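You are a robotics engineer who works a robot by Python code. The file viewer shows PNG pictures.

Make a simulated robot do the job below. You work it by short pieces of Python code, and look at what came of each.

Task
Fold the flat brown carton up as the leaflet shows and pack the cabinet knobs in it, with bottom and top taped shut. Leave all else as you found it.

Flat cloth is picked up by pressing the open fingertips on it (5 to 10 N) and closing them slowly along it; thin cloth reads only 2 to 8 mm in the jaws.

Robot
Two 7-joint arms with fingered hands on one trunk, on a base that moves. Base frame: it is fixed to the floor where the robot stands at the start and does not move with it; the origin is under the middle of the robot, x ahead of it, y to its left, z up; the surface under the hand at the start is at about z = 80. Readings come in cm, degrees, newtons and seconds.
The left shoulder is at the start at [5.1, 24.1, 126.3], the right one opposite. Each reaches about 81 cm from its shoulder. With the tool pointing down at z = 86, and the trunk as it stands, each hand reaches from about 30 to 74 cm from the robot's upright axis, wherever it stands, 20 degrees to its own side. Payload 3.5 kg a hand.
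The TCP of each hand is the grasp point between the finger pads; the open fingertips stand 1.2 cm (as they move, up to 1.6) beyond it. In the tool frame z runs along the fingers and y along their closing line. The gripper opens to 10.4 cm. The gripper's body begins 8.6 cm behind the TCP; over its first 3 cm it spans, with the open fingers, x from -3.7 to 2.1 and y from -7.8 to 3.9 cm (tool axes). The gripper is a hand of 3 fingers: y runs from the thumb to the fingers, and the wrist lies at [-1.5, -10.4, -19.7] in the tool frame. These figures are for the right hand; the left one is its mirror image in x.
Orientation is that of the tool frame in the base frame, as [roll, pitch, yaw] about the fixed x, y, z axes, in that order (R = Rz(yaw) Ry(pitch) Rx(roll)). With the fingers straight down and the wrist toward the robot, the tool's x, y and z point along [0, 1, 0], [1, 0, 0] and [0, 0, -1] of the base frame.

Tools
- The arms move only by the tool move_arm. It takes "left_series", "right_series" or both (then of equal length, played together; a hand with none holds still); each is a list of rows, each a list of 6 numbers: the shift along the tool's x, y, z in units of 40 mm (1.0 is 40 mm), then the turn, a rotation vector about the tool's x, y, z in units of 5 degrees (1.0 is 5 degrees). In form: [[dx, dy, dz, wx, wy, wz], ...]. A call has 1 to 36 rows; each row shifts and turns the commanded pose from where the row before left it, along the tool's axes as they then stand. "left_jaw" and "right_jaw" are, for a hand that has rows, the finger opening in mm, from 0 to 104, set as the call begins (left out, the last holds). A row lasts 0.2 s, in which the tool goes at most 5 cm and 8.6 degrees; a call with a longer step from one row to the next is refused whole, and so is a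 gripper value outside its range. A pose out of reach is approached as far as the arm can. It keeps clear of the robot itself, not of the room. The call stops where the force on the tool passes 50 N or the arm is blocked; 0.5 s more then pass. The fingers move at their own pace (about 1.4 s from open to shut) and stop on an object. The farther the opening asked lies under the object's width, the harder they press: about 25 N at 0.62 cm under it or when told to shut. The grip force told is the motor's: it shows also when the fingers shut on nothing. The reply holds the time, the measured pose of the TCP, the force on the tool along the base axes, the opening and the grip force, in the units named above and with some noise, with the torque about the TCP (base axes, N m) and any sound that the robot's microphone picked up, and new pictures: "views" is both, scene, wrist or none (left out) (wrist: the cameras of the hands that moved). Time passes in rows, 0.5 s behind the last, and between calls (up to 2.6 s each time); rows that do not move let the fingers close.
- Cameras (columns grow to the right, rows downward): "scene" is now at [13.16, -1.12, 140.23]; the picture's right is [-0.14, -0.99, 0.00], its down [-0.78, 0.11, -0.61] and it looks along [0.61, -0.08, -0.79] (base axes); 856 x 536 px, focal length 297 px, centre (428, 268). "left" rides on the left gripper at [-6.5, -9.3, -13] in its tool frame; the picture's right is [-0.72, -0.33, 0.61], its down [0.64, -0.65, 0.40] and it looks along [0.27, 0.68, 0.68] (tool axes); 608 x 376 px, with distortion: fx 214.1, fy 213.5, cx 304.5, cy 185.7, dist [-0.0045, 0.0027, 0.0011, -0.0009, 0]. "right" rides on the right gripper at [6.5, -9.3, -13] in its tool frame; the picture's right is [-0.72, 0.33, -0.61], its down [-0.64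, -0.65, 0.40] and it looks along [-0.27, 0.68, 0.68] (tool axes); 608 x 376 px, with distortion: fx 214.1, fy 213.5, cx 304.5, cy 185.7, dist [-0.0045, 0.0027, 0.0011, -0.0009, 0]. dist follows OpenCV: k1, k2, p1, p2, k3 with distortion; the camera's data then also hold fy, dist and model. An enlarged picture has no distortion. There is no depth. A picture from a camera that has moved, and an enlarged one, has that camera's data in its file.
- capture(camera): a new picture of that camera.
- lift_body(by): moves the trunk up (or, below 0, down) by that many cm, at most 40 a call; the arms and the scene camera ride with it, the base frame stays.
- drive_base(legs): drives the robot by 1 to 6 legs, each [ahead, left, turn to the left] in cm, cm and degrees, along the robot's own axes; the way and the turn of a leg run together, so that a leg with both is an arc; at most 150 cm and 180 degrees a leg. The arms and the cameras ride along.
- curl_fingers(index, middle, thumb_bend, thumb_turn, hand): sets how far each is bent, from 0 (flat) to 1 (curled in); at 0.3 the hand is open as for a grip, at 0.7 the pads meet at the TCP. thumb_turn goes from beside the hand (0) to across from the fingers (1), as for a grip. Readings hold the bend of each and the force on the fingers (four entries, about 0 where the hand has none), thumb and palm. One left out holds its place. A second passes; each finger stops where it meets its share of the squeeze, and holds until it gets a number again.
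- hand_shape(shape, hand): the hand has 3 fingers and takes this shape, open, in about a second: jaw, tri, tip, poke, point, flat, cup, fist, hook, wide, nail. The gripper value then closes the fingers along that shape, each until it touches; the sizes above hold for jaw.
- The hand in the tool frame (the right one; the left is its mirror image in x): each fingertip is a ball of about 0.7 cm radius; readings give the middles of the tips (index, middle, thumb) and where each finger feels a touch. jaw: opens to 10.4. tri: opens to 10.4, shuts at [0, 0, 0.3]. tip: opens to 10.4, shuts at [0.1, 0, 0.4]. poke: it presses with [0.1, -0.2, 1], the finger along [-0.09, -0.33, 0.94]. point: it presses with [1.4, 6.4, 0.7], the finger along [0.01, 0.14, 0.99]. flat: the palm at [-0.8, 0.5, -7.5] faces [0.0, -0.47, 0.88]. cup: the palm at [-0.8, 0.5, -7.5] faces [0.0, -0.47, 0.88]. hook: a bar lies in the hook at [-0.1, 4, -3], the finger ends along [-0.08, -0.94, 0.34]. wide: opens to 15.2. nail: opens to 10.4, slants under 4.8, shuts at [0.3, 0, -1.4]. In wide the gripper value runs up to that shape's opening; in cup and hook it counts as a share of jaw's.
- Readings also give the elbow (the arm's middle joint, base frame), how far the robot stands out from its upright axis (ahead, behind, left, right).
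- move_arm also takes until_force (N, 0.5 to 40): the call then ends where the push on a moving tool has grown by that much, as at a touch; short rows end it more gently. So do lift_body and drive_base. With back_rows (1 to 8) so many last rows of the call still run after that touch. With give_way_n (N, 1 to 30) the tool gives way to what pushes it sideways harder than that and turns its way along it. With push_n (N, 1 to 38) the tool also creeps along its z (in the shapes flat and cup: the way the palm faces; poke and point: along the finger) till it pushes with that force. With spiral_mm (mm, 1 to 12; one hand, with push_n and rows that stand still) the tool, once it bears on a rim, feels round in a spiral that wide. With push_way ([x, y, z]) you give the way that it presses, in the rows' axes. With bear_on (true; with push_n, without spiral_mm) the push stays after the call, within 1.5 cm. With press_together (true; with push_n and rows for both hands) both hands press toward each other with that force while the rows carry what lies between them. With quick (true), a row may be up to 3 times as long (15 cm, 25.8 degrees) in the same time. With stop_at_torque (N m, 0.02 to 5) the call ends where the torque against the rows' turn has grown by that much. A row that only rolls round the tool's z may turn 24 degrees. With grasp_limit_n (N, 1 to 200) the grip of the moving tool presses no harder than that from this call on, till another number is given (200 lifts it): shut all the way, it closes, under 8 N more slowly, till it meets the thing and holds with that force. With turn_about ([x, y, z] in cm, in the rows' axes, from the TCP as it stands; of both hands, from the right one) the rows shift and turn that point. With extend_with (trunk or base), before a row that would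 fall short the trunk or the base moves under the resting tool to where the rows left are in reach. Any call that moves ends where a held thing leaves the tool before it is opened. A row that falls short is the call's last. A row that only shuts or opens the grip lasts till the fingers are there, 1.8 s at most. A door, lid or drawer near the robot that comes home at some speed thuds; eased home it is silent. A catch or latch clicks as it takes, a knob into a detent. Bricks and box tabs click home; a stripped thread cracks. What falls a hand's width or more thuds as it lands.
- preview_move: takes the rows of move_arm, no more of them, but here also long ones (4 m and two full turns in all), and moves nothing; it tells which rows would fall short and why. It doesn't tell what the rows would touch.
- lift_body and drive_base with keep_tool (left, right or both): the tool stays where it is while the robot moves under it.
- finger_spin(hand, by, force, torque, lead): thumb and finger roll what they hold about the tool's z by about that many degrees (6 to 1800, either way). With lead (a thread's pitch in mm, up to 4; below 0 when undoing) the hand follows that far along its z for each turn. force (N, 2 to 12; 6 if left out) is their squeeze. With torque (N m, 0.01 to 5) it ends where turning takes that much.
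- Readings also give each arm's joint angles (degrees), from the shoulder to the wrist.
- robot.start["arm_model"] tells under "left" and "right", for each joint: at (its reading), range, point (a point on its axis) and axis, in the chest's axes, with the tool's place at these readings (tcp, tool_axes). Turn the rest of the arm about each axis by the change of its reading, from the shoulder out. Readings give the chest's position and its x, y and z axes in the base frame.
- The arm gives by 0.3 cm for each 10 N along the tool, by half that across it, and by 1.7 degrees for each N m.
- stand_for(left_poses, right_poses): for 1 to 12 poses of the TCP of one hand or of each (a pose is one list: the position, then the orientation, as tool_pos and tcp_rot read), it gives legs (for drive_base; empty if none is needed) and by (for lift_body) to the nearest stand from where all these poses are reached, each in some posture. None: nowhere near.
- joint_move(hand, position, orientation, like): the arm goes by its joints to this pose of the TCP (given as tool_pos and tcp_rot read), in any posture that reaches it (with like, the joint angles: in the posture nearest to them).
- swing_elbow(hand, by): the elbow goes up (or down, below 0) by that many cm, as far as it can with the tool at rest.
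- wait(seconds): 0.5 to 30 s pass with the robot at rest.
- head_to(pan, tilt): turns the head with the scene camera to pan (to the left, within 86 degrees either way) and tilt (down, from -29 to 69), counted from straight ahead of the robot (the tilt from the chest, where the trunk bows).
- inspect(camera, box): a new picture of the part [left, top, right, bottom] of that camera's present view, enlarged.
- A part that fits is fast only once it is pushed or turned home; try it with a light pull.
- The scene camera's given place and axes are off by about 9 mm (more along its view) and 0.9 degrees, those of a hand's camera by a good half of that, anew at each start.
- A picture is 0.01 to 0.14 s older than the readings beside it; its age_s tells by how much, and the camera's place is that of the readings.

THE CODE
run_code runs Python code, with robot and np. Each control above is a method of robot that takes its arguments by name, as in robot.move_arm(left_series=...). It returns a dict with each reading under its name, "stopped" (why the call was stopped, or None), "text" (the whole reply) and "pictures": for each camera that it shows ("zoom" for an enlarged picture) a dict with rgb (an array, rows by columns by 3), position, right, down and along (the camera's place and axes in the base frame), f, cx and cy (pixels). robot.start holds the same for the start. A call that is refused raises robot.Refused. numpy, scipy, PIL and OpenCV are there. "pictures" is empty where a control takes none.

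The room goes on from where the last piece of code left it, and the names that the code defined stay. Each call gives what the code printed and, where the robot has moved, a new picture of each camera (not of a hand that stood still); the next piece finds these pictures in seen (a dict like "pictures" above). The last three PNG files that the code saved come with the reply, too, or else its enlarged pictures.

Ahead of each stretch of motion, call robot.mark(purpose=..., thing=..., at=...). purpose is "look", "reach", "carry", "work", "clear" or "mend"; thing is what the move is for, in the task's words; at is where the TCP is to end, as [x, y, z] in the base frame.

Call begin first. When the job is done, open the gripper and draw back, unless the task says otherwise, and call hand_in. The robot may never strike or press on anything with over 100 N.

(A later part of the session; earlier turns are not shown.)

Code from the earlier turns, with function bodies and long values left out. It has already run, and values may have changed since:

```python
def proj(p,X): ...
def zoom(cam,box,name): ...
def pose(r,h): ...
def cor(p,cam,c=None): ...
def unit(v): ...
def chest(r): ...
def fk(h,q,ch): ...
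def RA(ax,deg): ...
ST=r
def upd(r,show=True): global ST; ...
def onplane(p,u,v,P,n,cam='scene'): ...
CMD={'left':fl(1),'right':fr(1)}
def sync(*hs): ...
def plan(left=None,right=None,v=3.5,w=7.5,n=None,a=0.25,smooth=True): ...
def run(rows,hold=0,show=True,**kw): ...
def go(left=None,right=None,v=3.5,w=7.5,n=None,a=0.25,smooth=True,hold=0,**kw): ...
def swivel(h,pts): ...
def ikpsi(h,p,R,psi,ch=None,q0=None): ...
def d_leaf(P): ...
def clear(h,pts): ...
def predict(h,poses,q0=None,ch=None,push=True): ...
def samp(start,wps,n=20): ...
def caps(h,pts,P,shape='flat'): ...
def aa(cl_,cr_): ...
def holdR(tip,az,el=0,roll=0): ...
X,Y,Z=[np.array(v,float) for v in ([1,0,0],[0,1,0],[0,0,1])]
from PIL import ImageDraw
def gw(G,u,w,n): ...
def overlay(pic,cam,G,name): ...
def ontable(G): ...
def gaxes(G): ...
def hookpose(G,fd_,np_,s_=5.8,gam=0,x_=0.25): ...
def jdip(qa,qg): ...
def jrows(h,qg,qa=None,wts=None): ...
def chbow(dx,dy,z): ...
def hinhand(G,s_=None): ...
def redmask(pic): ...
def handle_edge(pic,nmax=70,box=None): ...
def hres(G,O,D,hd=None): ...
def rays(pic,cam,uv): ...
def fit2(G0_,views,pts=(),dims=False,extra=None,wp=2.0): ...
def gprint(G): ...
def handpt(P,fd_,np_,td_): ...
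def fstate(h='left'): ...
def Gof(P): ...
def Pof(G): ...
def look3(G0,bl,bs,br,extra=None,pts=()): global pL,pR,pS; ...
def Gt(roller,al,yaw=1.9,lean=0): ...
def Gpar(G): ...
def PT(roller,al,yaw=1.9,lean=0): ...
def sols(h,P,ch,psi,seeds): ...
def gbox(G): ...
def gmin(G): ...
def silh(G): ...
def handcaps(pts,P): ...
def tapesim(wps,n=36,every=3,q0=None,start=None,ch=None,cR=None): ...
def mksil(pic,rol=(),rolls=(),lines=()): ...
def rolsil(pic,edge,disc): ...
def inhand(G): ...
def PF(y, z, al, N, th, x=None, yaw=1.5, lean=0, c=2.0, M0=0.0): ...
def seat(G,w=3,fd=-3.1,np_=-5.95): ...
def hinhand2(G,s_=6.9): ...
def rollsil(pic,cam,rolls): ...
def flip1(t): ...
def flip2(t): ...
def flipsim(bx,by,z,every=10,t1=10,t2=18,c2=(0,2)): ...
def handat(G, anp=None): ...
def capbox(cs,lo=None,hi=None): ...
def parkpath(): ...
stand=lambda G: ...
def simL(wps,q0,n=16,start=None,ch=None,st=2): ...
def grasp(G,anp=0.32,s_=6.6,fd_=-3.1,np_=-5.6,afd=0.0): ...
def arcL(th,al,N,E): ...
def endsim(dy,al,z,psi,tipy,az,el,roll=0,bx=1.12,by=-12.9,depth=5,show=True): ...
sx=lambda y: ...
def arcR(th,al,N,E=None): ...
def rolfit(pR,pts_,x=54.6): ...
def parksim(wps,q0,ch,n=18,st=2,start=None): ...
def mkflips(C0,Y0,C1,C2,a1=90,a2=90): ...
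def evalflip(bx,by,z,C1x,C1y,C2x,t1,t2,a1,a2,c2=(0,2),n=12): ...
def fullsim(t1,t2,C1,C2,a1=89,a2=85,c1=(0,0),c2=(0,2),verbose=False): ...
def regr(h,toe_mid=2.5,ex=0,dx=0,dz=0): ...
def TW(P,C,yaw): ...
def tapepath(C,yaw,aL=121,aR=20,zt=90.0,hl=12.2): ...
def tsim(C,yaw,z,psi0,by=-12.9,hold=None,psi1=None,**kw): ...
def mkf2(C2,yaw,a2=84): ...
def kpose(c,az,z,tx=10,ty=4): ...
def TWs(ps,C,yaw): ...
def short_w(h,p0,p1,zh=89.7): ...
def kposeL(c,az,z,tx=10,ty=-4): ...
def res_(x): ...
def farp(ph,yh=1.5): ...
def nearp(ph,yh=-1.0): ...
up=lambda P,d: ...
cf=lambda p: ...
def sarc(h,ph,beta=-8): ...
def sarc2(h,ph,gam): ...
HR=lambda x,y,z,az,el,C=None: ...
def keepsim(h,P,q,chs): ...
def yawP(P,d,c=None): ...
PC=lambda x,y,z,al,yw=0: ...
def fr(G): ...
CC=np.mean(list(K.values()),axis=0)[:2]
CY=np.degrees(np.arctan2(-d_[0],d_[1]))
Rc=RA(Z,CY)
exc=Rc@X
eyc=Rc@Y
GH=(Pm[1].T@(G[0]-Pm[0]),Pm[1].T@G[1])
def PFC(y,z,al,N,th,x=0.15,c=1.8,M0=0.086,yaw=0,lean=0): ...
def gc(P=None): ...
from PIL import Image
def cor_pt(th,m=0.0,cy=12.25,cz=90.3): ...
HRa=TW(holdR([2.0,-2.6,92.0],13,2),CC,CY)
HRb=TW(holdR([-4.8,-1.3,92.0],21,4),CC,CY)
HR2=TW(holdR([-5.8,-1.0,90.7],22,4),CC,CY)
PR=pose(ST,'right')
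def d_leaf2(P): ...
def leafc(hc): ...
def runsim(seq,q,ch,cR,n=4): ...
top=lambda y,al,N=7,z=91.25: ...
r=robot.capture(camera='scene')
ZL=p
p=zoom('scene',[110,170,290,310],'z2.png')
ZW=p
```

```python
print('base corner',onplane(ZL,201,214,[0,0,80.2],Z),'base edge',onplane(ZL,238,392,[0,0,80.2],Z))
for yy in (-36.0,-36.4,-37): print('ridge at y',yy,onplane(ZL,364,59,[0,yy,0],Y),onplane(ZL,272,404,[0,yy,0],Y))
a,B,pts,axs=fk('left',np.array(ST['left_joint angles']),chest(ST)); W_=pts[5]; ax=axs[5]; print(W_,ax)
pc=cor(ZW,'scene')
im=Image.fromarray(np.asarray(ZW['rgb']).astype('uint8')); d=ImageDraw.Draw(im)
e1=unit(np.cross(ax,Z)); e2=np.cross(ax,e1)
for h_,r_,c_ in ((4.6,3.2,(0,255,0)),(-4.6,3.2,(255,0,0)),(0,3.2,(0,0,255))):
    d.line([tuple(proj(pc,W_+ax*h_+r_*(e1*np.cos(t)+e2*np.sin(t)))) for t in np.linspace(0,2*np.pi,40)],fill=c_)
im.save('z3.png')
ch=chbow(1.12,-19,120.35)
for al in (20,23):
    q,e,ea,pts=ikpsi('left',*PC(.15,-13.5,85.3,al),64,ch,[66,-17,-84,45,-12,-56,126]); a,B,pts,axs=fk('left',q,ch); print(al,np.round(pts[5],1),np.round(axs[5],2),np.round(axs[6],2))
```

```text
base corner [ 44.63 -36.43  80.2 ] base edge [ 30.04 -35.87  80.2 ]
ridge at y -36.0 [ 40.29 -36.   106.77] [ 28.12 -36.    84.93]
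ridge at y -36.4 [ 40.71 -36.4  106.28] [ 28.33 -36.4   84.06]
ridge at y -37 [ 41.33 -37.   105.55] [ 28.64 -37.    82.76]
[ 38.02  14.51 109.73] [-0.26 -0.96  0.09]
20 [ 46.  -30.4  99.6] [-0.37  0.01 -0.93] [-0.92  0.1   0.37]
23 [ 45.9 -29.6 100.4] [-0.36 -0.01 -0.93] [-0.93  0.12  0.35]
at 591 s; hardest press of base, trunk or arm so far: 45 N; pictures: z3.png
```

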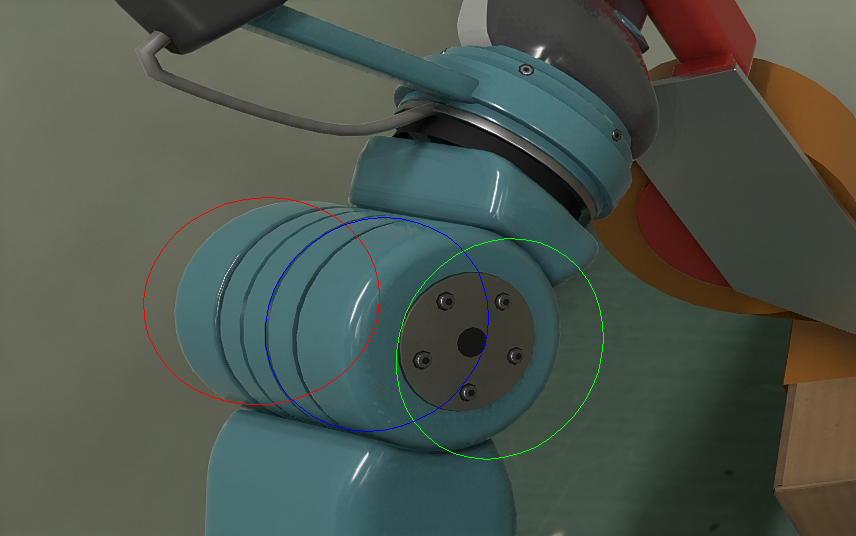

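```python
robot.mark(purpose='work',thing='tape gun along the top seam',at=[float(x) for x in ST['left_tool_pos']])
cl=CMD['left']
r=upd(robot.drive_base(legs=[[0,-6.0,0]],keep_tool='both'))
print(gc(),gc(CMD['left'])); fstate()
PR=pose(ST,'right'); print([None if t is None else np.round(cf(PR[0]+PR[1]@np.array(t)),2) for t in ST['right_touch']])
print(ST.get('right_still pressing with'))
```

```text
t 592.9 stopped: None
  L [57.85, 6.69, 116.58] [-26.2, 65.3, -79.5] F [-0.9, 0.5, 5.2] M [-0.18, 0.09, 0.0] gap 6.84 grip 26.3 ff [12.2, 16.9, 0.0, 0.1, 15.9, 8.6] 
     q [17.9, 23.7, 4.3, 121.2, 36.0, -29.6, 107.7] elb [15.42, 17.7, 93.52]
  R [42.48, -4.25, 84.62] [154.7, -0.4, 121.1] F [6.9, -1.5, 13.5] M [0.64, -0.56, -0.43] gap 9.61 grip 0.0 ff [5.3, 8.5, 0.1, 0.1, 0.0, 0.0] 
     q [26.7, 0.8, -67.0, 101.9, -22.4, -60.3, 45.7] elb [18.75, -40.82, 91.79]
  chest [5.55, -18.77, 120.42] [0.9917, 0.0017, -0.1284] out [58.2, 24.0, 42.7, 30.3] base [1.0, -18.4, 0.1]
  >> left_touch: [[-0.62, -0.78, -5.43], [0.85, -0.74, -5.89], [-4.12, -1.36, -7.16]]
  >> right_touch: [[1.2, 9.46, -1.97], [-1.12, 10.4, -1.5], -]
  >> hardest press of base, trunk or arm so far: 45 N
  >> stops so far: 1
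(array([ 0.07,  4.69, 91.2 ]), np.float64(99.9), np.float64(0.2), np.float64(0.5)) (array([ 0.15,  4.64, 90.73]), np.float64(99.7), np.float64(-0.0), np.float64(0.0))
bend [0.96, 0.99, 0.87, 0.04] fd [-3.3 -3.3 -0.4] np [-4.  -4.4 -7.7] x [-0.53  0.89 -7.35] ff [12.2, 16.9, 0.0, 0.1, 15.9, 8.6]
  touch fd,np,x [[-3.2, -4.4, -0.62], [-3.4, -4.8, 0.85], [-4.6, -5.7, -4.12]]
[array([-7.4,  0.5, 90.5]), array([-5.6, -1.3, 90.4]), None]
13
at 593 s; hardest press of base, trunk or arm so far: 45 N; pictures: scene, right
```

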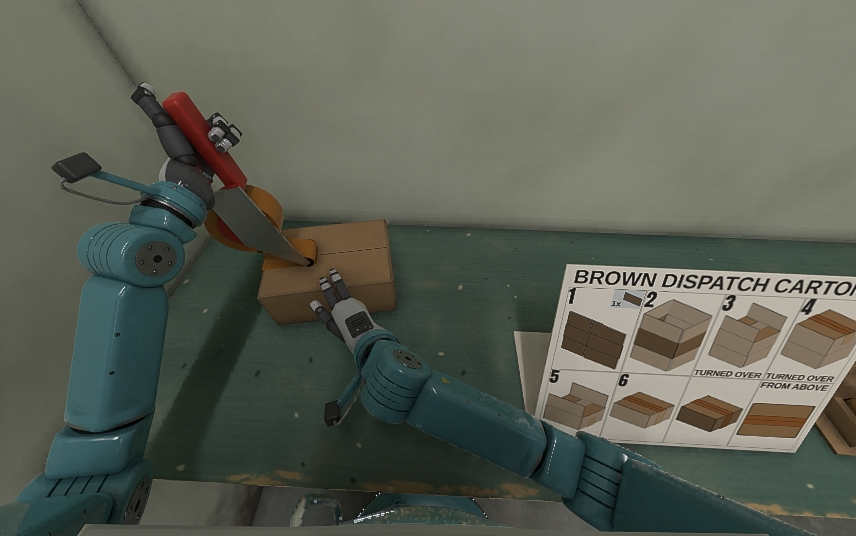

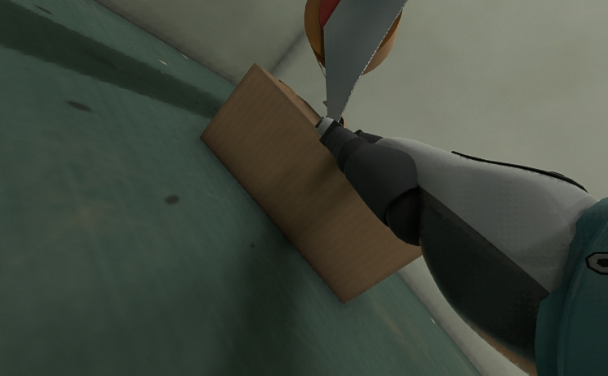

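```python
robot.mark(purpose='work',thing='carton, held steady',at=[float(x) for x in np.array(ST['right_tool_pos'])+[0.4,0,0]])
sync('right'); d_=CMD['right'][1].T@np.array([0.4,-0.05,0])/4/2
r=run({'right':[list(map(float,d_))+[0,0,0]]*2+[[0]*6]*3},push_n=13,bear_on=True,show=False); print(ST['right_ft_force'],ST.get('right_mean force'),ST['right_finger forces'])
W3=[top(1,90),top(-2,78)]
robot.mark(purpose='work',thing='tape gun along the top seam',at=[float(x) for x in W3[-1][0]])
r=go(left=W3,v=1.6,w=3,hold=2)
print(gc(),gc(CMD['left'])); fstate()
p=zoom('scene',[200,170,460,333],'z1.png')
```

```text
[1.3, -3.8, 13.4] [0.74, -3.8, 13.32] [4.8, 7.9, 0.0, 0.0, 0.0, 0.0]
t 597.9 stopped: None
  L [60.64, -9.06, 115.16] [-27.0, 87.6, -80.3] F [-0.3, 0.1, 4.0] M [0.41, 0.12, 0.03] gap 6.81 grip 29.9 ff [13.3, 16.7, 0.1, 0.1, 9.4, 19.3] 
     q [32.2, 12.6, -18.5, 119.8, 4.8, -48.3, 107.9] elb [22.36, 10.94, 94.45]
  R [42.73, -4.38, 84.35] [154.8, -0.2, 121.7] F [0.7, -2.8, 11.0] M [0.6, -0.69, -0.18] gap 0.01 grip 0.0 ff [5.4, 5.4, 0.1, 0.0, 0.0, 0.1] 
     q [27.1, 1.0, -66.9, 101.2, -21.8, -59.6, 45.4] elb [18.78, -40.52, 92.45]
  chest [5.55, -18.86, 120.43] [0.9918, 0.0018, -0.1275] out [60.8, 24.0, 35.9, 30.4] base [1.0, -18.41, 0.1]
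  >> left_mean force: [-0.12, 0.23, 4.41]
  >> left_touch: [[-0.63, -0.82, -5.41], [0.86, -0.7, -5.93], [-4.07, -1.55, -7.1]]
  >> right_mean force: [0.57, -2.43, 12.45]
  >> right_touch: [[1.15, 9.42, -2.19], [-1.09, 10.35, -1.71], -]
  >> left joints allow a turn about the tool's z of: [330.0, -120.0]
  >> heard: rip, rip
  >> hardest press of base, trunk or arm so far: 45 N
  >> stops so far: 1
(array([-0.03, -1.68, 91.67]), np.float64(77.6), np.float64(0.4), np.float64(0.5)) (array([ 0.15, -2.16, 90.87]), np.float64(78.6), np.float64(-0.0), np.float64(0.0))
bend [0.96, 0.99, 0.87, 0.05] fd [-3.3 -3.4 -0.4] np [-4.  -4.5 -7.5] x [-0.53  0.86 -7.41] ff [13.3, 16.7, 0.1, 0.1, 9.4, 19.3]
  touch fd,np,x [[-3.3, -4.4, -0.63], [-3.4, -4.9, 0.86], [-4.7, -5.5, -4.07]]
at 598 s; hardest press of base, trunk or arm so far: 45 N; pictures: scene, right, left, z1.png
```

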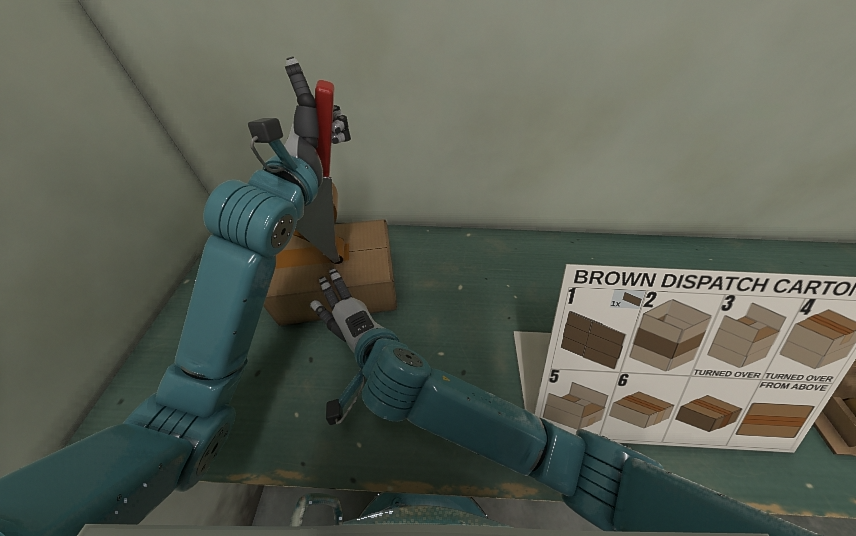

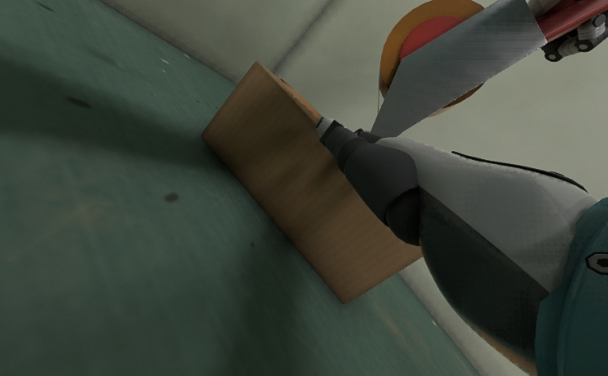

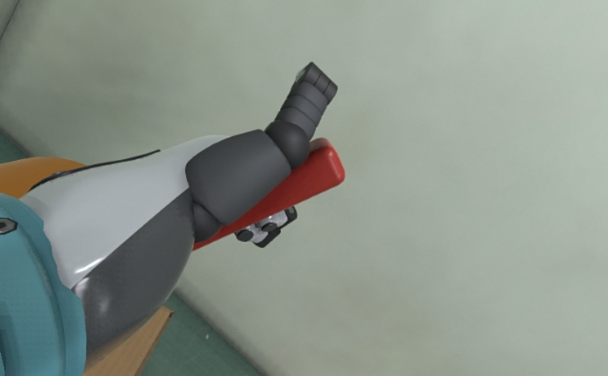

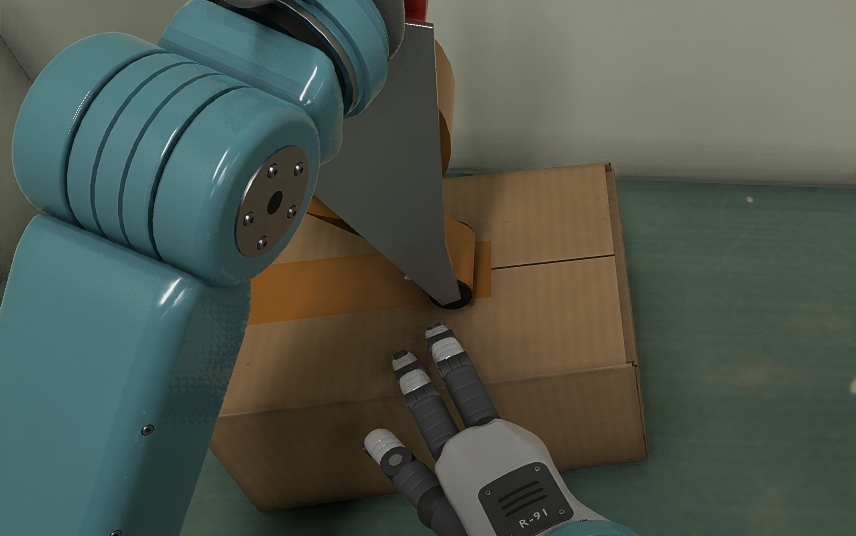

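```python
p=zoom('scene',[305,235,395,291],'z1.png'); ZA=p
overlay(ZA,'scene',Gof(pose(ST,'left')),'z2.png')
```

```text
at 598 s; hardest press of base, trunk or arm so far: 45 N; pictures: z1.png, z2.png
```

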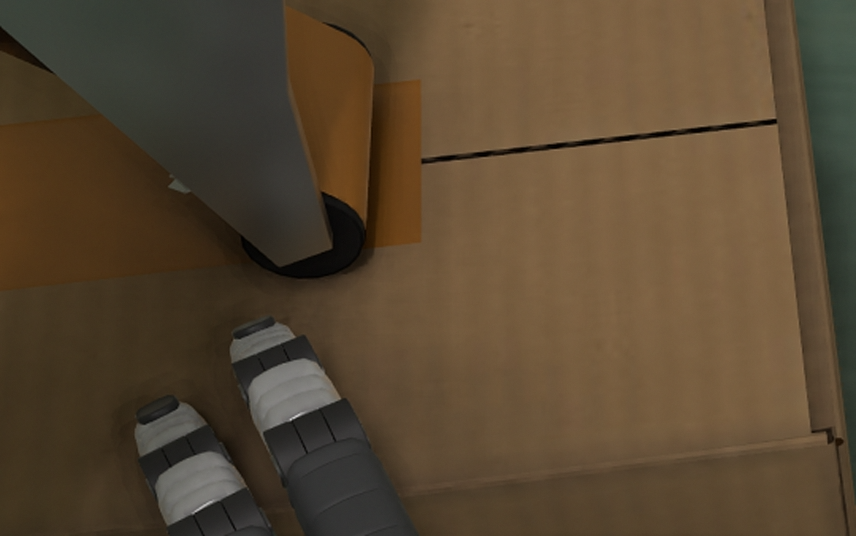

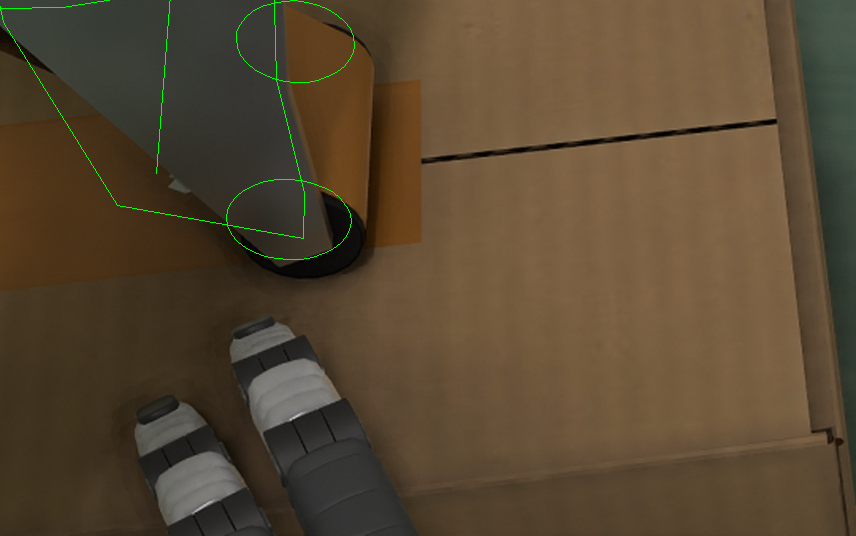

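```python
for nm,uv,z_ in (('seam end',(776,122),90.4),('wall top at seam',(803,120),90.1),('near corner',(838,437),90.1),('seam at tape',(422,160),90.4),('tape far',(420,81),90.45),('tape near',(421,243),90.45),('roller near end',(305,234),91.6),('mid finger',(258,335),91.2)):
    print(nm,cf(onplane(ZA,*uv,[0,0,z_],Z)))
PR=pose(ST,'right'); print([np.round(cf(PR[0]+PR[1]@np.array(t)),2) for t in ST['right_fingertips']])
ch=chest(ST); q=np.array(ST['left_joint angles']); pts=fk('left',q,ch)[2]; print('psi',swivel('left',pts))
for psi in (50,58,64): 
    q2,e,ea,p2=ikpsi('left',*pose(ST,'left'),psi,ch,q); print(psi,np.round(q2).astype(int),np.round(p2[3],1),'dz',round(p2[3][2]-pts[3][2],1))
```

```text
seam end [ -0.1 -11.7  90.4]
wall top at seam [  0.2 -12.3  90.1]
near corner [ -8.6 -12.2  90.1]
seam at tape [-0.  -4.1 90.4]
tape far [ 2.3 -4.1 90.4]
tape near [-2.4 -4.1 90.4]
roller near end [-2.9 -2.  91.6]
mid finger [-5.1 -1.1 91.2]
[array([-7.2,  0.4, 90.8]), array([-5.4, -1.4, 90.8]), array([-12.4,   1.3,  91. ])]
psi 19.214905521240215
50 [ 46  35 -42 120  -6 -49 145] [ 25.4  20.9 101.4] dz 7.0
58 [ 52  39 -50 120  -9 -50 154] [ 26.2  22.7 104. ] dz 9.6
64 [ 57  42 -56 120 -10 -51 161] [ 26.8  23.8 106.1] dz 11.7
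at 598 s; hardest press of base, trunk or arm so far: 45 N; pictures: none, as the robot has not moved
```

```python
W4=[top(-5,64,6.5,91.35),top(-8.3,49,6,91.35),top(-10.9,37,5,91.35)]
robot.mark(purpose='work',thing='tape gun along the top seam',at=[float(x) for x in W4[-1][0]])
r=upd(robot.swing_elbow(hand='left',by=9.0),False); print(ST['left_joint angles'],ST['left_elbow'],ST['left_ft_force'],gc(),r['stopped'],ST.get('heard'))
cR=caps('right',fk('right',np.array(ST['right_joint angles']),chest(ST))[2],pose(ST,'right'),'flat')
q=runsim([CMD['left']]+W4+[PC(.15,-13.2,90.6,28),PC(.15,-13.5,89.5,20),PC(.15,-13.5,85.3,20)],np.array(ST['left_joint angles']),chest(ST),cR)
```

```text
[49.8, 38.1, -46.7, 119.8, -8.1, -49.2, 151.4] [26.15, 22.38, 103.25] [-0.4, -0.4, 4.2] (array([-0.04, -1.75, 91.63]), np.float64(77.9), np.float64(0.5), np.float64(0.5)) None None
    [ 0.15 -5.41 90.84] 65.5 [ 57  25 -57 111 -10 -57 141] psi 54 elb [ 30.  16. 103.] wr [ 42.  -8. 112.] lw 16.3 aa 2.8 plate2 fing leaf (24.8, 'wr') 
    [ 0.15 -8.8  90.64] 51.2 [ 63  12 -66  97 -11 -63 133] psi 55 elb [ 33.   9. 104.] wr [ 43. -16. 111.] lw 23.3 aa 5.7 plate2 fing leaf (15.7, 'cam') 
    [  0.15 -11.23  90.68] 38.9 [ 67   1 -72  81 -11 -65 127] psi 58 elb [ 34.   3. 106.] wr [ 45. -23. 109.] lw 29.0 aa 6.1 fore hand leaf (9.4, 'cam') 
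    [  0.15 -13.2   90.6 ] 28.0 [ 69 -10 -76  64 -10 -63 122] psi 60 elb [ 34.  -3. 107.] wr [ 46. -28. 107.] lw 29.0 aa 4.8 fore hand leaf (4.8, 'wr') 
    [  0.15 -13.5   89.5 ] 20.0 [ 69 -17 -80  50 -10 -60 120] psi 62 elb [ 32.  -6. 107.] wr [ 46. -30. 104.] lw 29.0 aa 2.8 elb wr leaf (2.1, 'wr') 
    [  0.15 -13.5   85.3 ] 20.0 [ 66 -20 -82  41 -14 -54 125] psi 62 elb [ 31.  -8. 106.] wr [ 46. -30. 100.] lw 29.0 aa 0.7 elb wr leaf (1.4, 'wr')
at 599 s; hardest press of base, trunk or arm so far: 45 N; pictures: scene
```

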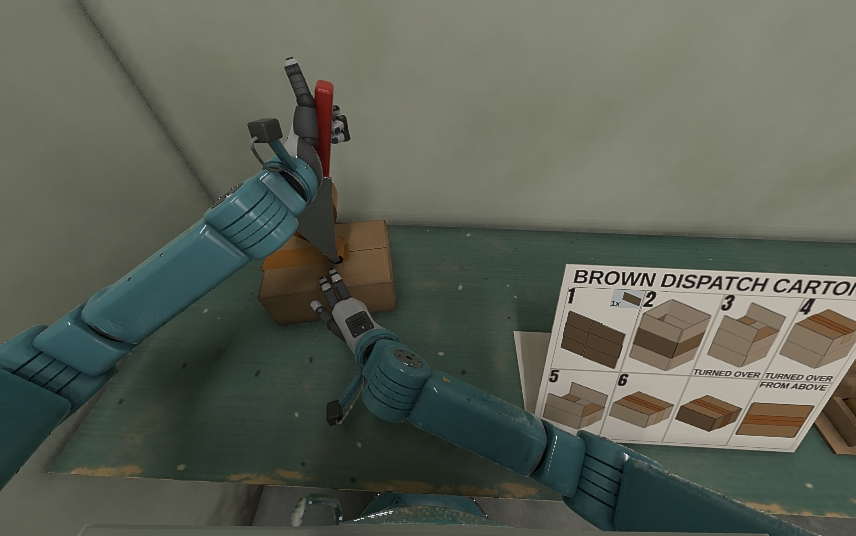

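```python
r=go(left=W4,v=1.8,w=3.5,hold=2)
print(gc(),gc(CMD['left'])); fstate()
p=zoom('scene',[250,170,510,333],'z1.png')
p=zoom('scene',[335,225,425,281],'z2.png'); ZA=p
overlay(ZA,'scene',Gof(pose(ST,'left')),'z2.png')
```

```text
t 603.7 stopped: None
  L [64.47, -30.69, 103.61] [154.1, 52.6, 100.5] F [0.3, -0.2, 1.1] M [0.51, 0.07, 0.03] gap 6.87 grip 26.6 ff [13.6, 13.6, 0.0, 0.0, 2.0, 23.7] 
     q [67.4, 0.2, -70.2, 81.8, -9.4, -66.6, 124.0] elb [34.18, 2.43, 105.93]
  R [42.76, -4.24, 84.6] [154.5, -0.1, 121.6] F [0.3, -3.6, 13.2] M [0.65, -0.92, -0.24] gap 0.01 grip 0.0 ff [4.8, 8.1, 0.0, 0.1, 0.0, 0.1] 
     q [27.0, 1.0, -66.9, 101.5, -22.1, -59.4, 45.5] elb [18.94, -40.75, 91.94]
  chest [5.49, -18.78, 120.45] [0.9917, 0.0018, -0.1283] out [64.7, 24.0, 30.0, 30.4] base [1.0, -18.41, 0.1]
  >> left_mean force: [0.27, -0.07, 1.34]
  >> left_touch: [[-0.6, -0.85, -5.48], [0.89, -0.6, -5.96], [-3.73, -1.42, -7.19]]
  >> right_mean force: [0.86, -2.39, 14.23]
  >> right_touch: [[1.24, 9.42, -2.01], [-1.15, 10.44, -1.46], -]
  >> left joints allow a turn about the tool's z of: [70.0, -110.0]
  >> heard: rip, rip
  >> hardest press of base, trunk or arm so far: 45 N
  >> stops so far: 1
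(array([ -0.09, -10.82,  91.73]), np.float64(37.8), np.float64(0.4), np.float64(0.5)) (array([  0.15, -11.23,  90.68]), np.float64(38.9), np.float64(-0.0), np.float64(-0.0))
bend [0.96, 0.99, 0.88, 0.03] fd [-3.3 -3.4 -0.4] np [-4.  -4.5 -7.8] x [-0.53  1.02 -7.25] ff [13.6, 13.6, 0.0, 0.0, 2.0, 23.7]
  touch fd,np,x [[-3.3, -4.4, -0.6], [-3.3, -5.0, 0.89], [-4.6, -5.7, -3.73]]
at 604 s; hardest press of base, trunk or arm so far: 45 N; pictures: scene, left, z1.png, z2.png
```

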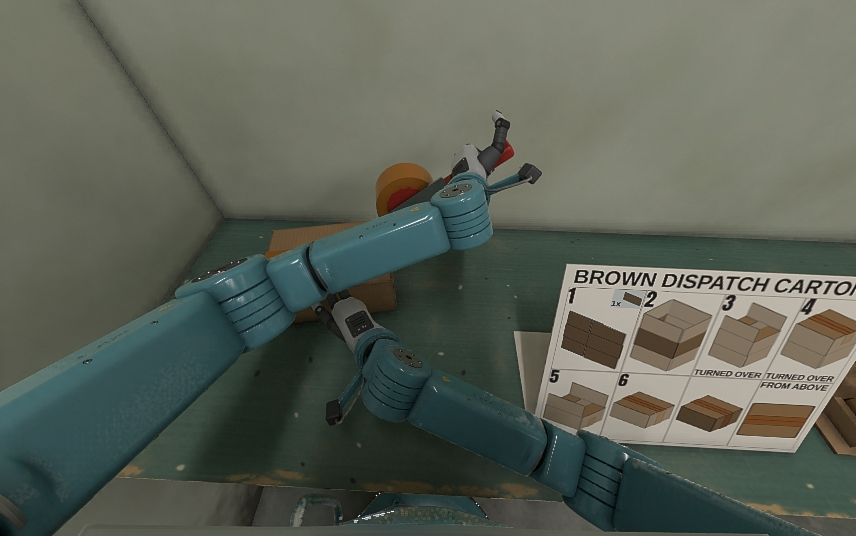

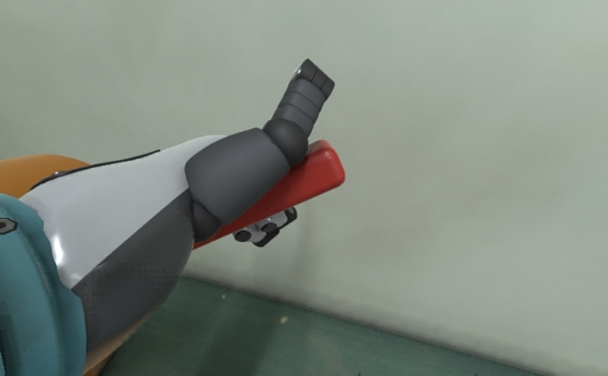

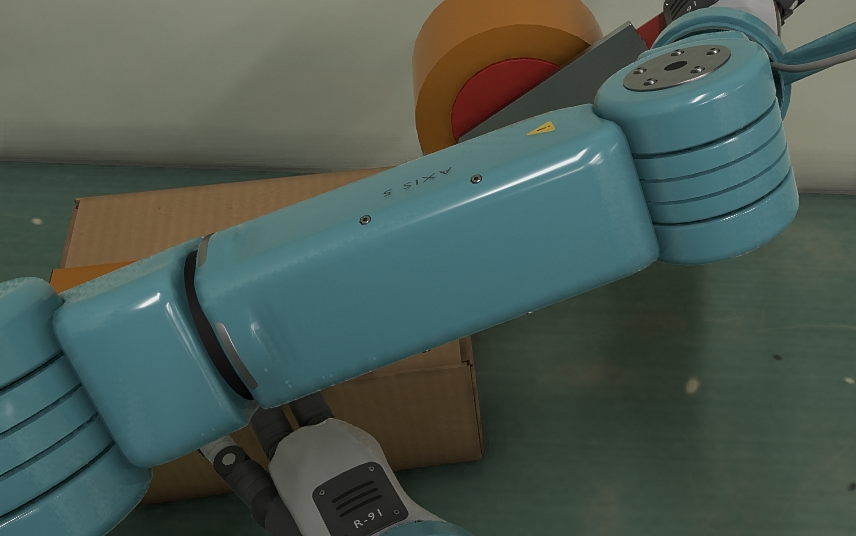

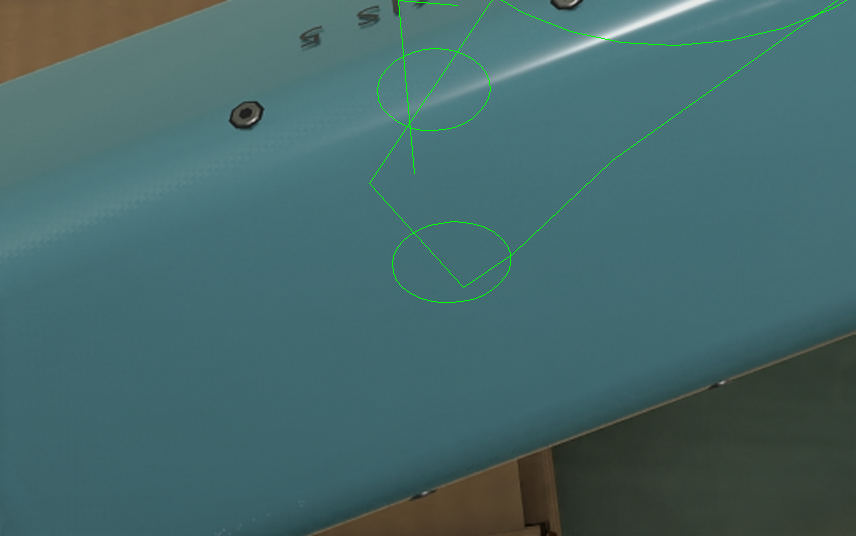

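```python
W5=[PFC(-11.6,91.38,34,3,90),PFC(-12.6,91.55,30,0,90),PFC(-13.45,90.85,25,0,150),PFC(-13.6,89.8,20,0,180)]
for w in W5: print(gc(w))
robot.mark(purpose='work',thing='tape gun over the right edge',at=[float(x) for x in W5[-1][0]])
r=go(left=W5,v=1.2,w=2.5,hold=2)
print(gc(),gc(CMD['left'])); fstate()
p=zoom('scene',[250,170,600,390],'z1.png')
```

```text
(array([  0.15, -11.58,  91.28]), np.float64(34.2), np.float64(-0.0), np.float64(-0.0))
(array([  0.15, -12.1 ,  92.41]), np.float64(27.5), np.float64(-0.0), np.float64(-0.0))
(array([  0.15, -13.02,  91.77]), np.float64(22.4), np.float64(-0.0), np.float64(-0.0))
(array([  0.15, -13.25,  90.76]), np.float64(17.4), np.float64(-0.0), np.float64(-0.0))
t 607.6 stopped: None
  L [65.33, -35.53, 94.77] [154.1, 32.5, 100.1] F [0.2, 0.3, -3.3] M [-0.6, -0.24, 0.01] gap 6.74 grip 22.8 ff [10.6, 15.7, 0.0, 0.1, 12.4, 6.8] 
     q [75.4, -16.2, -88.8, 51.7, 0.5, -63.0, 122.2] elb [33.74, -5.83, 109.51]
  R [42.74, -4.25, 84.59] [154.7, -0.1, 121.7] F [0.0, -2.2, 12.6] M [0.68, -0.98, -0.14] gap 0.01 grip 0.1 ff [5.1, 8.0, 0.0, 0.0, 0.1, 0.0] 
     q [27.0, 1.0, -67.0, 101.6, -22.0, -59.6, 45.3] elb [18.94, -40.75, 91.94]
  chest [5.54, -18.77, 120.44] [0.9917, 0.0018, -0.1287] out [65.8, 24.0, 30.5, 30.3] base [1.0, -18.41, 0.1]
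  >> left_mean force: [-0.15, -0.14, -4.11]
  >> left_touch: [[-0.61, -0.73, -5.38], [0.94, -0.61, -5.84], [-4.18, -1.36, -7.07]]
  >> right_mean force: [0.72, -1.61, 13.18]
  >> right_touch: [[1.09, 9.34, -2.02], [-1.12, 10.39, -1.51], -]
  >> left joints allow a turn about the tool's z of: [110.0, -10.0]
  >> hardest press of base, trunk or arm so far: 45 N
  >> stops so far: 1
(array([  0.06, -13.  ,  91.32]), np.float64(17.7), np.float64(0.2), np.float64(0.5)) (array([  0.15, -13.25,  90.76]), np.float64(17.4), np.float64(-0.0), np.float64(-0.0))
bend [0.96, 0.98, 0.87, 0.03] fd [-3.3 -3.4 -0.4] np [-4.  -4.5 -7.8] x [-0.53  0.95 -7.25] ff [10.6, 15.7, 0.0, 0.1, 12.4, 6.8]
  touch fd,np,x [[-3.2, -4.4, -0.61], [-3.3, -4.9, 0.94], [-4.5, -5.6, -4.18]]
at 608 s; hardest press of base, trunk or arm so far: 45 N; pictures: scene, left, z1.png
```

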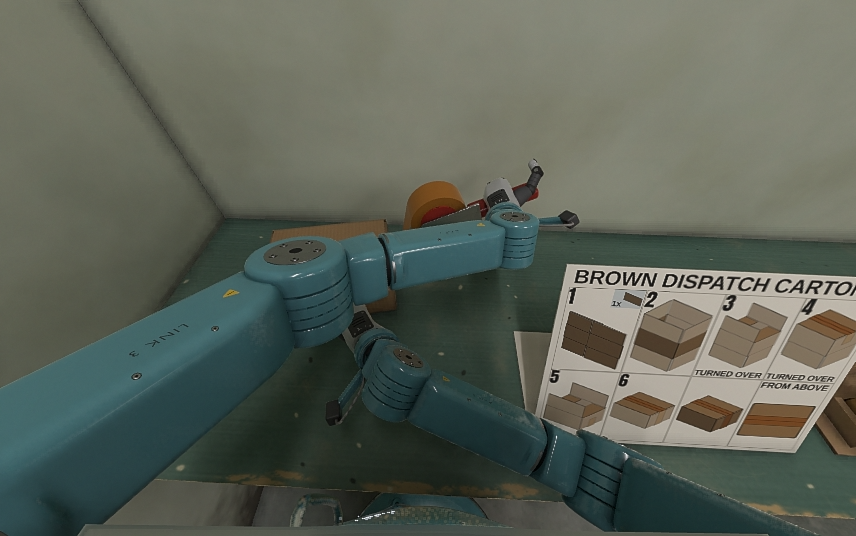

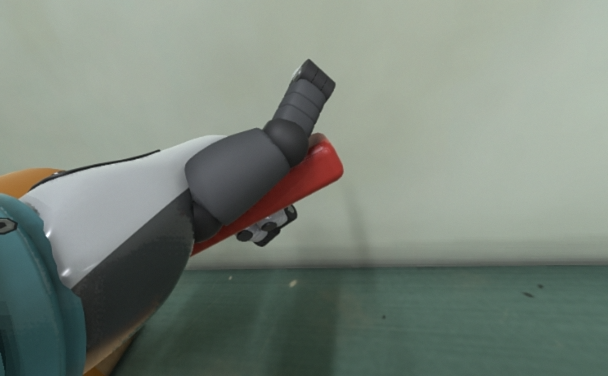

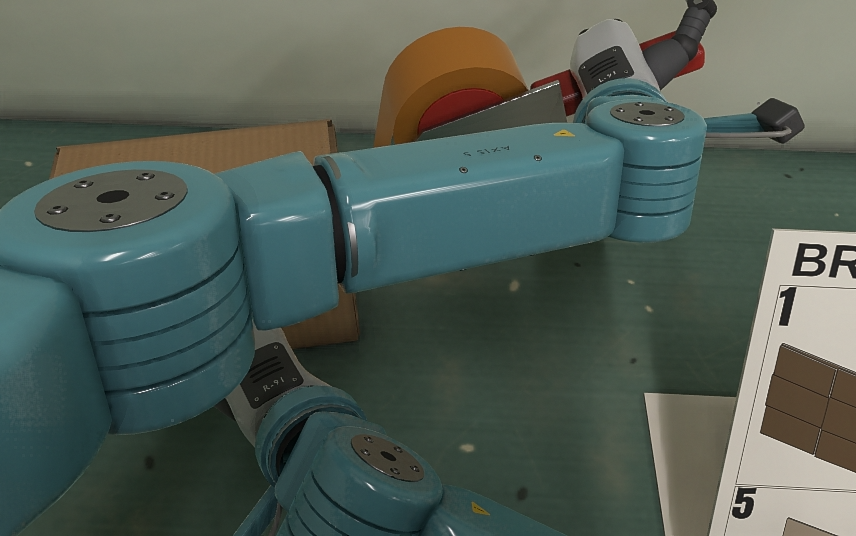

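```python
Gm=Gof(pose(ST,'left'))
ZS=zoom('scene',[390,150,560,256],'z1.png'); overlay(ZS,'scene',Gm,'z1.png')
ZLf=robot.capture(camera='left')['pictures']['left']; overlay(ZLf,'left',Gm,'z2.png')
ZR=robot.capture(camera='right')['pictures']['right']; overlay(ZR,'right',Gm,'z3.png')
```

```text
at 608 s; hardest press of base, trunk or arm so far: 45 N; pictures: z1.png, z2.png, z3.png
```

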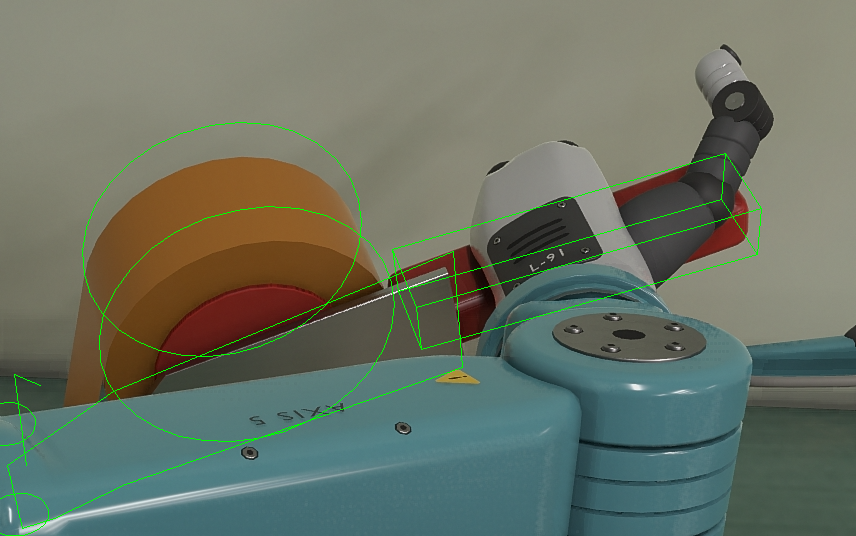

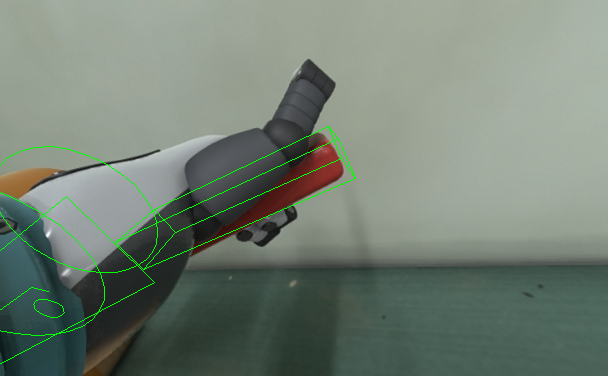

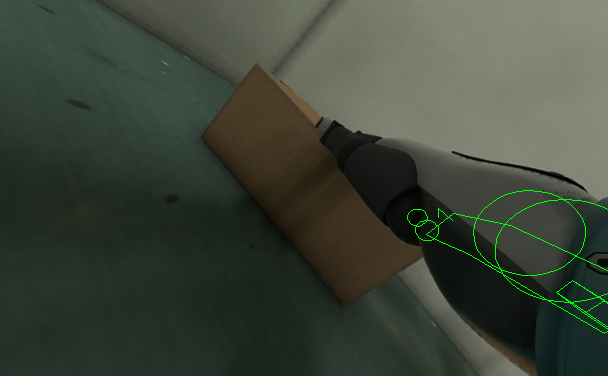

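```python
ZL2=zoom('left',[180,120,380,280],'z2.png')
ZL3=zoom('left',[0,140,120,220],'z3.png')
rolls=[((245,157),5.5),((160,179),5.5),((105,238),5.5),((330,188),5.5),((250,241),.5),((160,270),.5),((110,330),.5),((340,256),.5)]
ex=rollsil(ZS,'scene',rolls)
Gf=fit2(Gm,[(ZS,'scene',[600,140,800,300]),(ZL2,'left',None)],pts=[(ZS,'scene',(447,270),(18.67,5.91,0))],extra=lambda G:np.array(ex(G))*2)
G2=(Rc.T@(Gf[0]-[*CC,0]),Rc.T@Gf[1]); print(Gpar(G2),np.round(ex(Gf),2))
overlay(ZS,'scene',Gf,'z1.png'); overlay(ZL2,'left',Gf,'z2.png'); overlay(ZL3,'left',Gf,'z3.png')
```

```text
n [70, 70] rms [0.04, 0.14] dims 
(array([  0.06, -13.77,  89.02]), np.float64(22.5), np.float64(0.6), np.float64(1.4)) [ 0.   -0.05 -0.26  0.05 -0.03  0.17  0.09 -0.03]
at 608 s; hardest press of base, trunk or arm so far: 45 N; pictures: z1.png, z2.png, z3.png
```

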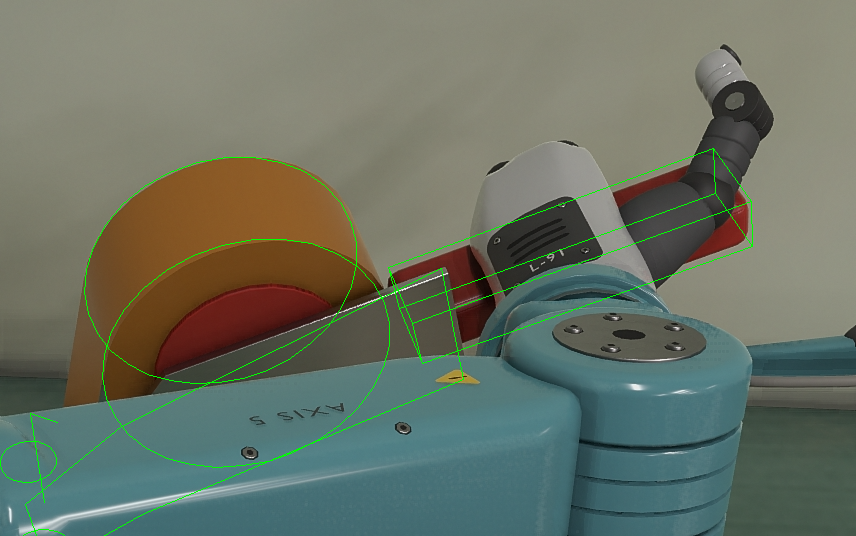

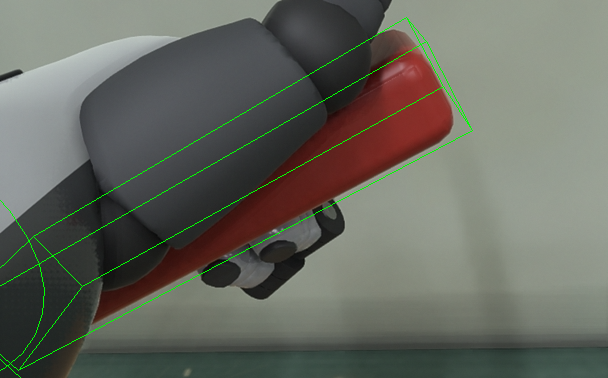

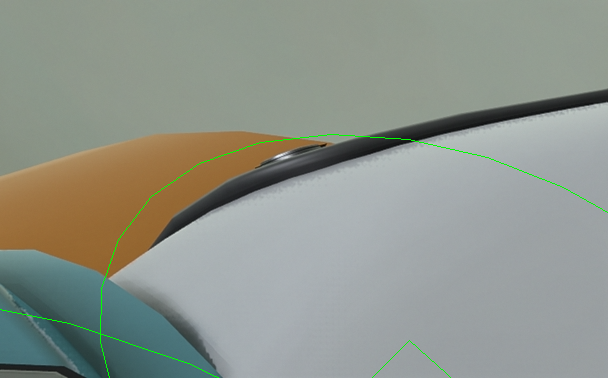

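```python
GH_top0=GH
Pm=pose(ST,'left'); GH=(Pm[1].T@(Gf[0]-Pm[0]),Pm[1].T@Gf[1]); print(gc())
rc=gw(Gf,0,0,3); ex3=np.array([exc[0],exc[1],0]); ey3=np.array([eyc[0],eyc[1],0])
def rotabout(P,c,ax,deg,sh=(0,0,0)): R_=RA(ax,deg); return (c+R_@(P[0]-c)+np.array(sh,float),R_@P[1])
Pa=rotabout(CMD['left'],rc,ex3,4.5,[0,0,0.7]); Pb=(Pa[0]+ey3*0.5,Pa[1]); Pc_=(Pb[0]+[0,0,-4.2],Pb[1])
q=runsim([CMD['left'],Pa,Pb,Pc_],np.array(ST['left_joint angles']),chest(ST),cR)
rows,out=plan(left=[Pa,Pb,Pc_],v=1.0,w=2,smooth=False)
print(robot.preview_move(left_series=rows['left'])['text'])
```

```text
(array([  0.06, -13.77,  89.02]), np.float64(22.5), np.float64(0.6), np.float64(1.4))
    [  0.16 -13.96  89.13] 17.7 [ 75 -21 -91  42   1 -60 119] psi 75 elb [ 32.  -8. 110.] wr [ 46. -32. 104.] lw 28.8 aa 3.5 elb wr leaf (0.9, 'wr') 
    [  0.16 -13.46  89.13] 17.7 [ 75 -20 -91  45   1 -61 119] psi 75 elb [ 33.  -8. 110.] wr [ 46. -31. 104.] lw 28.8 aa 3.8 elb wr leaf (1.2, 'wr') 
    [  0.16 -13.46  84.93] 17.7 [ 70 -23 -93  33  -3 -54 124] psi 75 elb [ 31.  -9. 108.] wr [ 47. -31.  99.] lw 28.8 aa 1.3 elb wr leaf (1.2, 'wr') ERR 1.3
every row is in reach
left fingertips at the last pose, as now bent (base frame): [[61.9, -34.5, 93.1], [61.7, -33.0, 92.8], [65.7, -38.2, 99.5]]
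at 608 s; hardest press of base, trunk or arm so far: 45 N; pictures: scene
```

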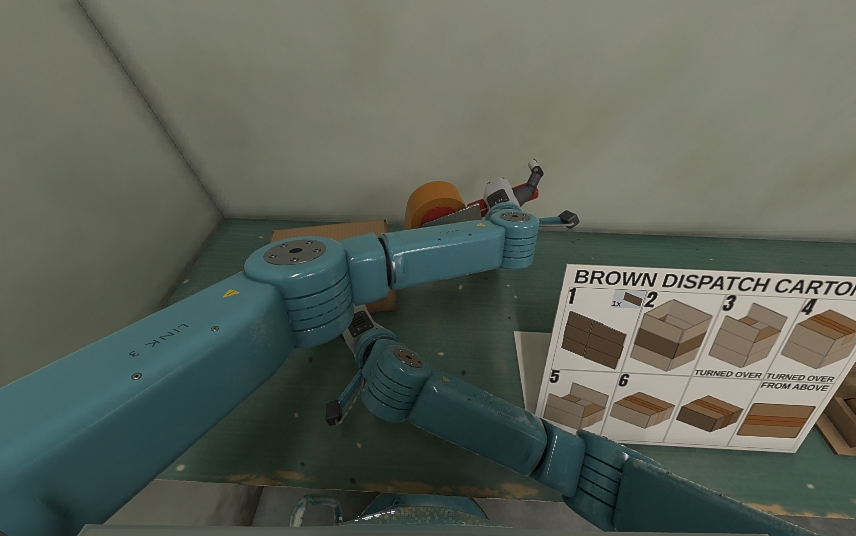

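```python
Pa=rotabout(CMD['left'],rc,ex3,4.2,np.array([0,0,0.75])+ey3*0.15)
robot.mark(purpose='work',thing='tape tail down the right wall',at=[float(x) for x in Pa[0]+[0,0,-4.3]])
r=go(left=[Pa],v=1.0,w=1.5,show=False); print(gc(),ST['left_ft_force'],ST['left_moment'],ST['left_joint angles'])
Rt=CMD['left'][1]; pw=[float(x) for x in Rt.T@ey3]
r=run({'left':[[0]*6]*6},push_n=4.2,push_way=pw)
print(gc()); fstate()
```

```text
(array([  0.11, -13.45,  89.7 ]), np.float64(18.1), np.float64(0.7), np.float64(1.4)) [0.5, -0.9, -3.7] [-0.54, -0.22, 0.04] [75.3, -19.2, -89.5, 46.4, 1.7, -62.3, 118.3]
t 610.6 stopped: None
  L [65.35, -35.17, 93.72] [154.2, 27.5, 100.2] F [0.2, -0.8, -2.5] M [-0.2, -0.15, 0.0] gap 6.73 grip 23.1 ff [10.8, 14.5, 0.1, 0.1, 10.1, 10.2] 
     q [75.3, -18.0, -89.4, 48.3, 1.9, -63.4, 117.8] elb [33.35, -6.97, 109.43]
  R [42.74, -4.24, 84.6] [154.7, -0.1, 121.8] F [1.2, -1.0, 12.1] M [0.65, -0.86, -0.16] gap 9.61 grip 0.0 ff [5.7, 7.3, 0.0, 0.0, 0.0, 0.0] 
     q [27.1, 1.0, -67.0, 101.6, -22.0, -59.6, 45.3] elb [18.94, -40.75, 91.94]
  chest [5.59, -18.89, 120.31] [0.9917, 0.0017, -0.1287] out [65.7, 24.0, 30.6, 30.4] base [1.0, -18.41, 0.1]
  >> left_mean force: [0.39, -0.99, -2.65]
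  >> left_touch: [[-0.58, -0.81, -5.32], [0.9, -0.59, -5.8], [-4.13, -1.43, -7.14]]
  >> right_mean force: [0.78, -1.37, 12.84]
  >> right_touch: [[1.17, 9.46, -2.06], [-1.12, 10.43, -1.49], -]
  >> left joints allow a turn about the tool's z of: [110.0, -10.0]
  >> hardest press of base, trunk or arm so far: 45 N
  >> stops so far: 1
(array([  0.11, -13.01,  90.12]), np.float64(17.5), np.float64(0.8), np.float64(1.4))
bend [0.96, 0.99, 0.87, 0.04] fd [-3.3 -3.4 -0.4] np [-4.  -4.5 -7.7] x [-0.53  0.95 -7.37] ff [10.8, 14.5, 0.1, 0.1, 10.1, 10.2]
  touch fd,np,x [[-3.2, -4.3, -0.58], [-3.3, -4.8, 0.9], [-4.6, -5.6, -4.13]]
at 611 s; hardest press of base, trunk or arm so far: 45 N; pictures: scene, right, left
```

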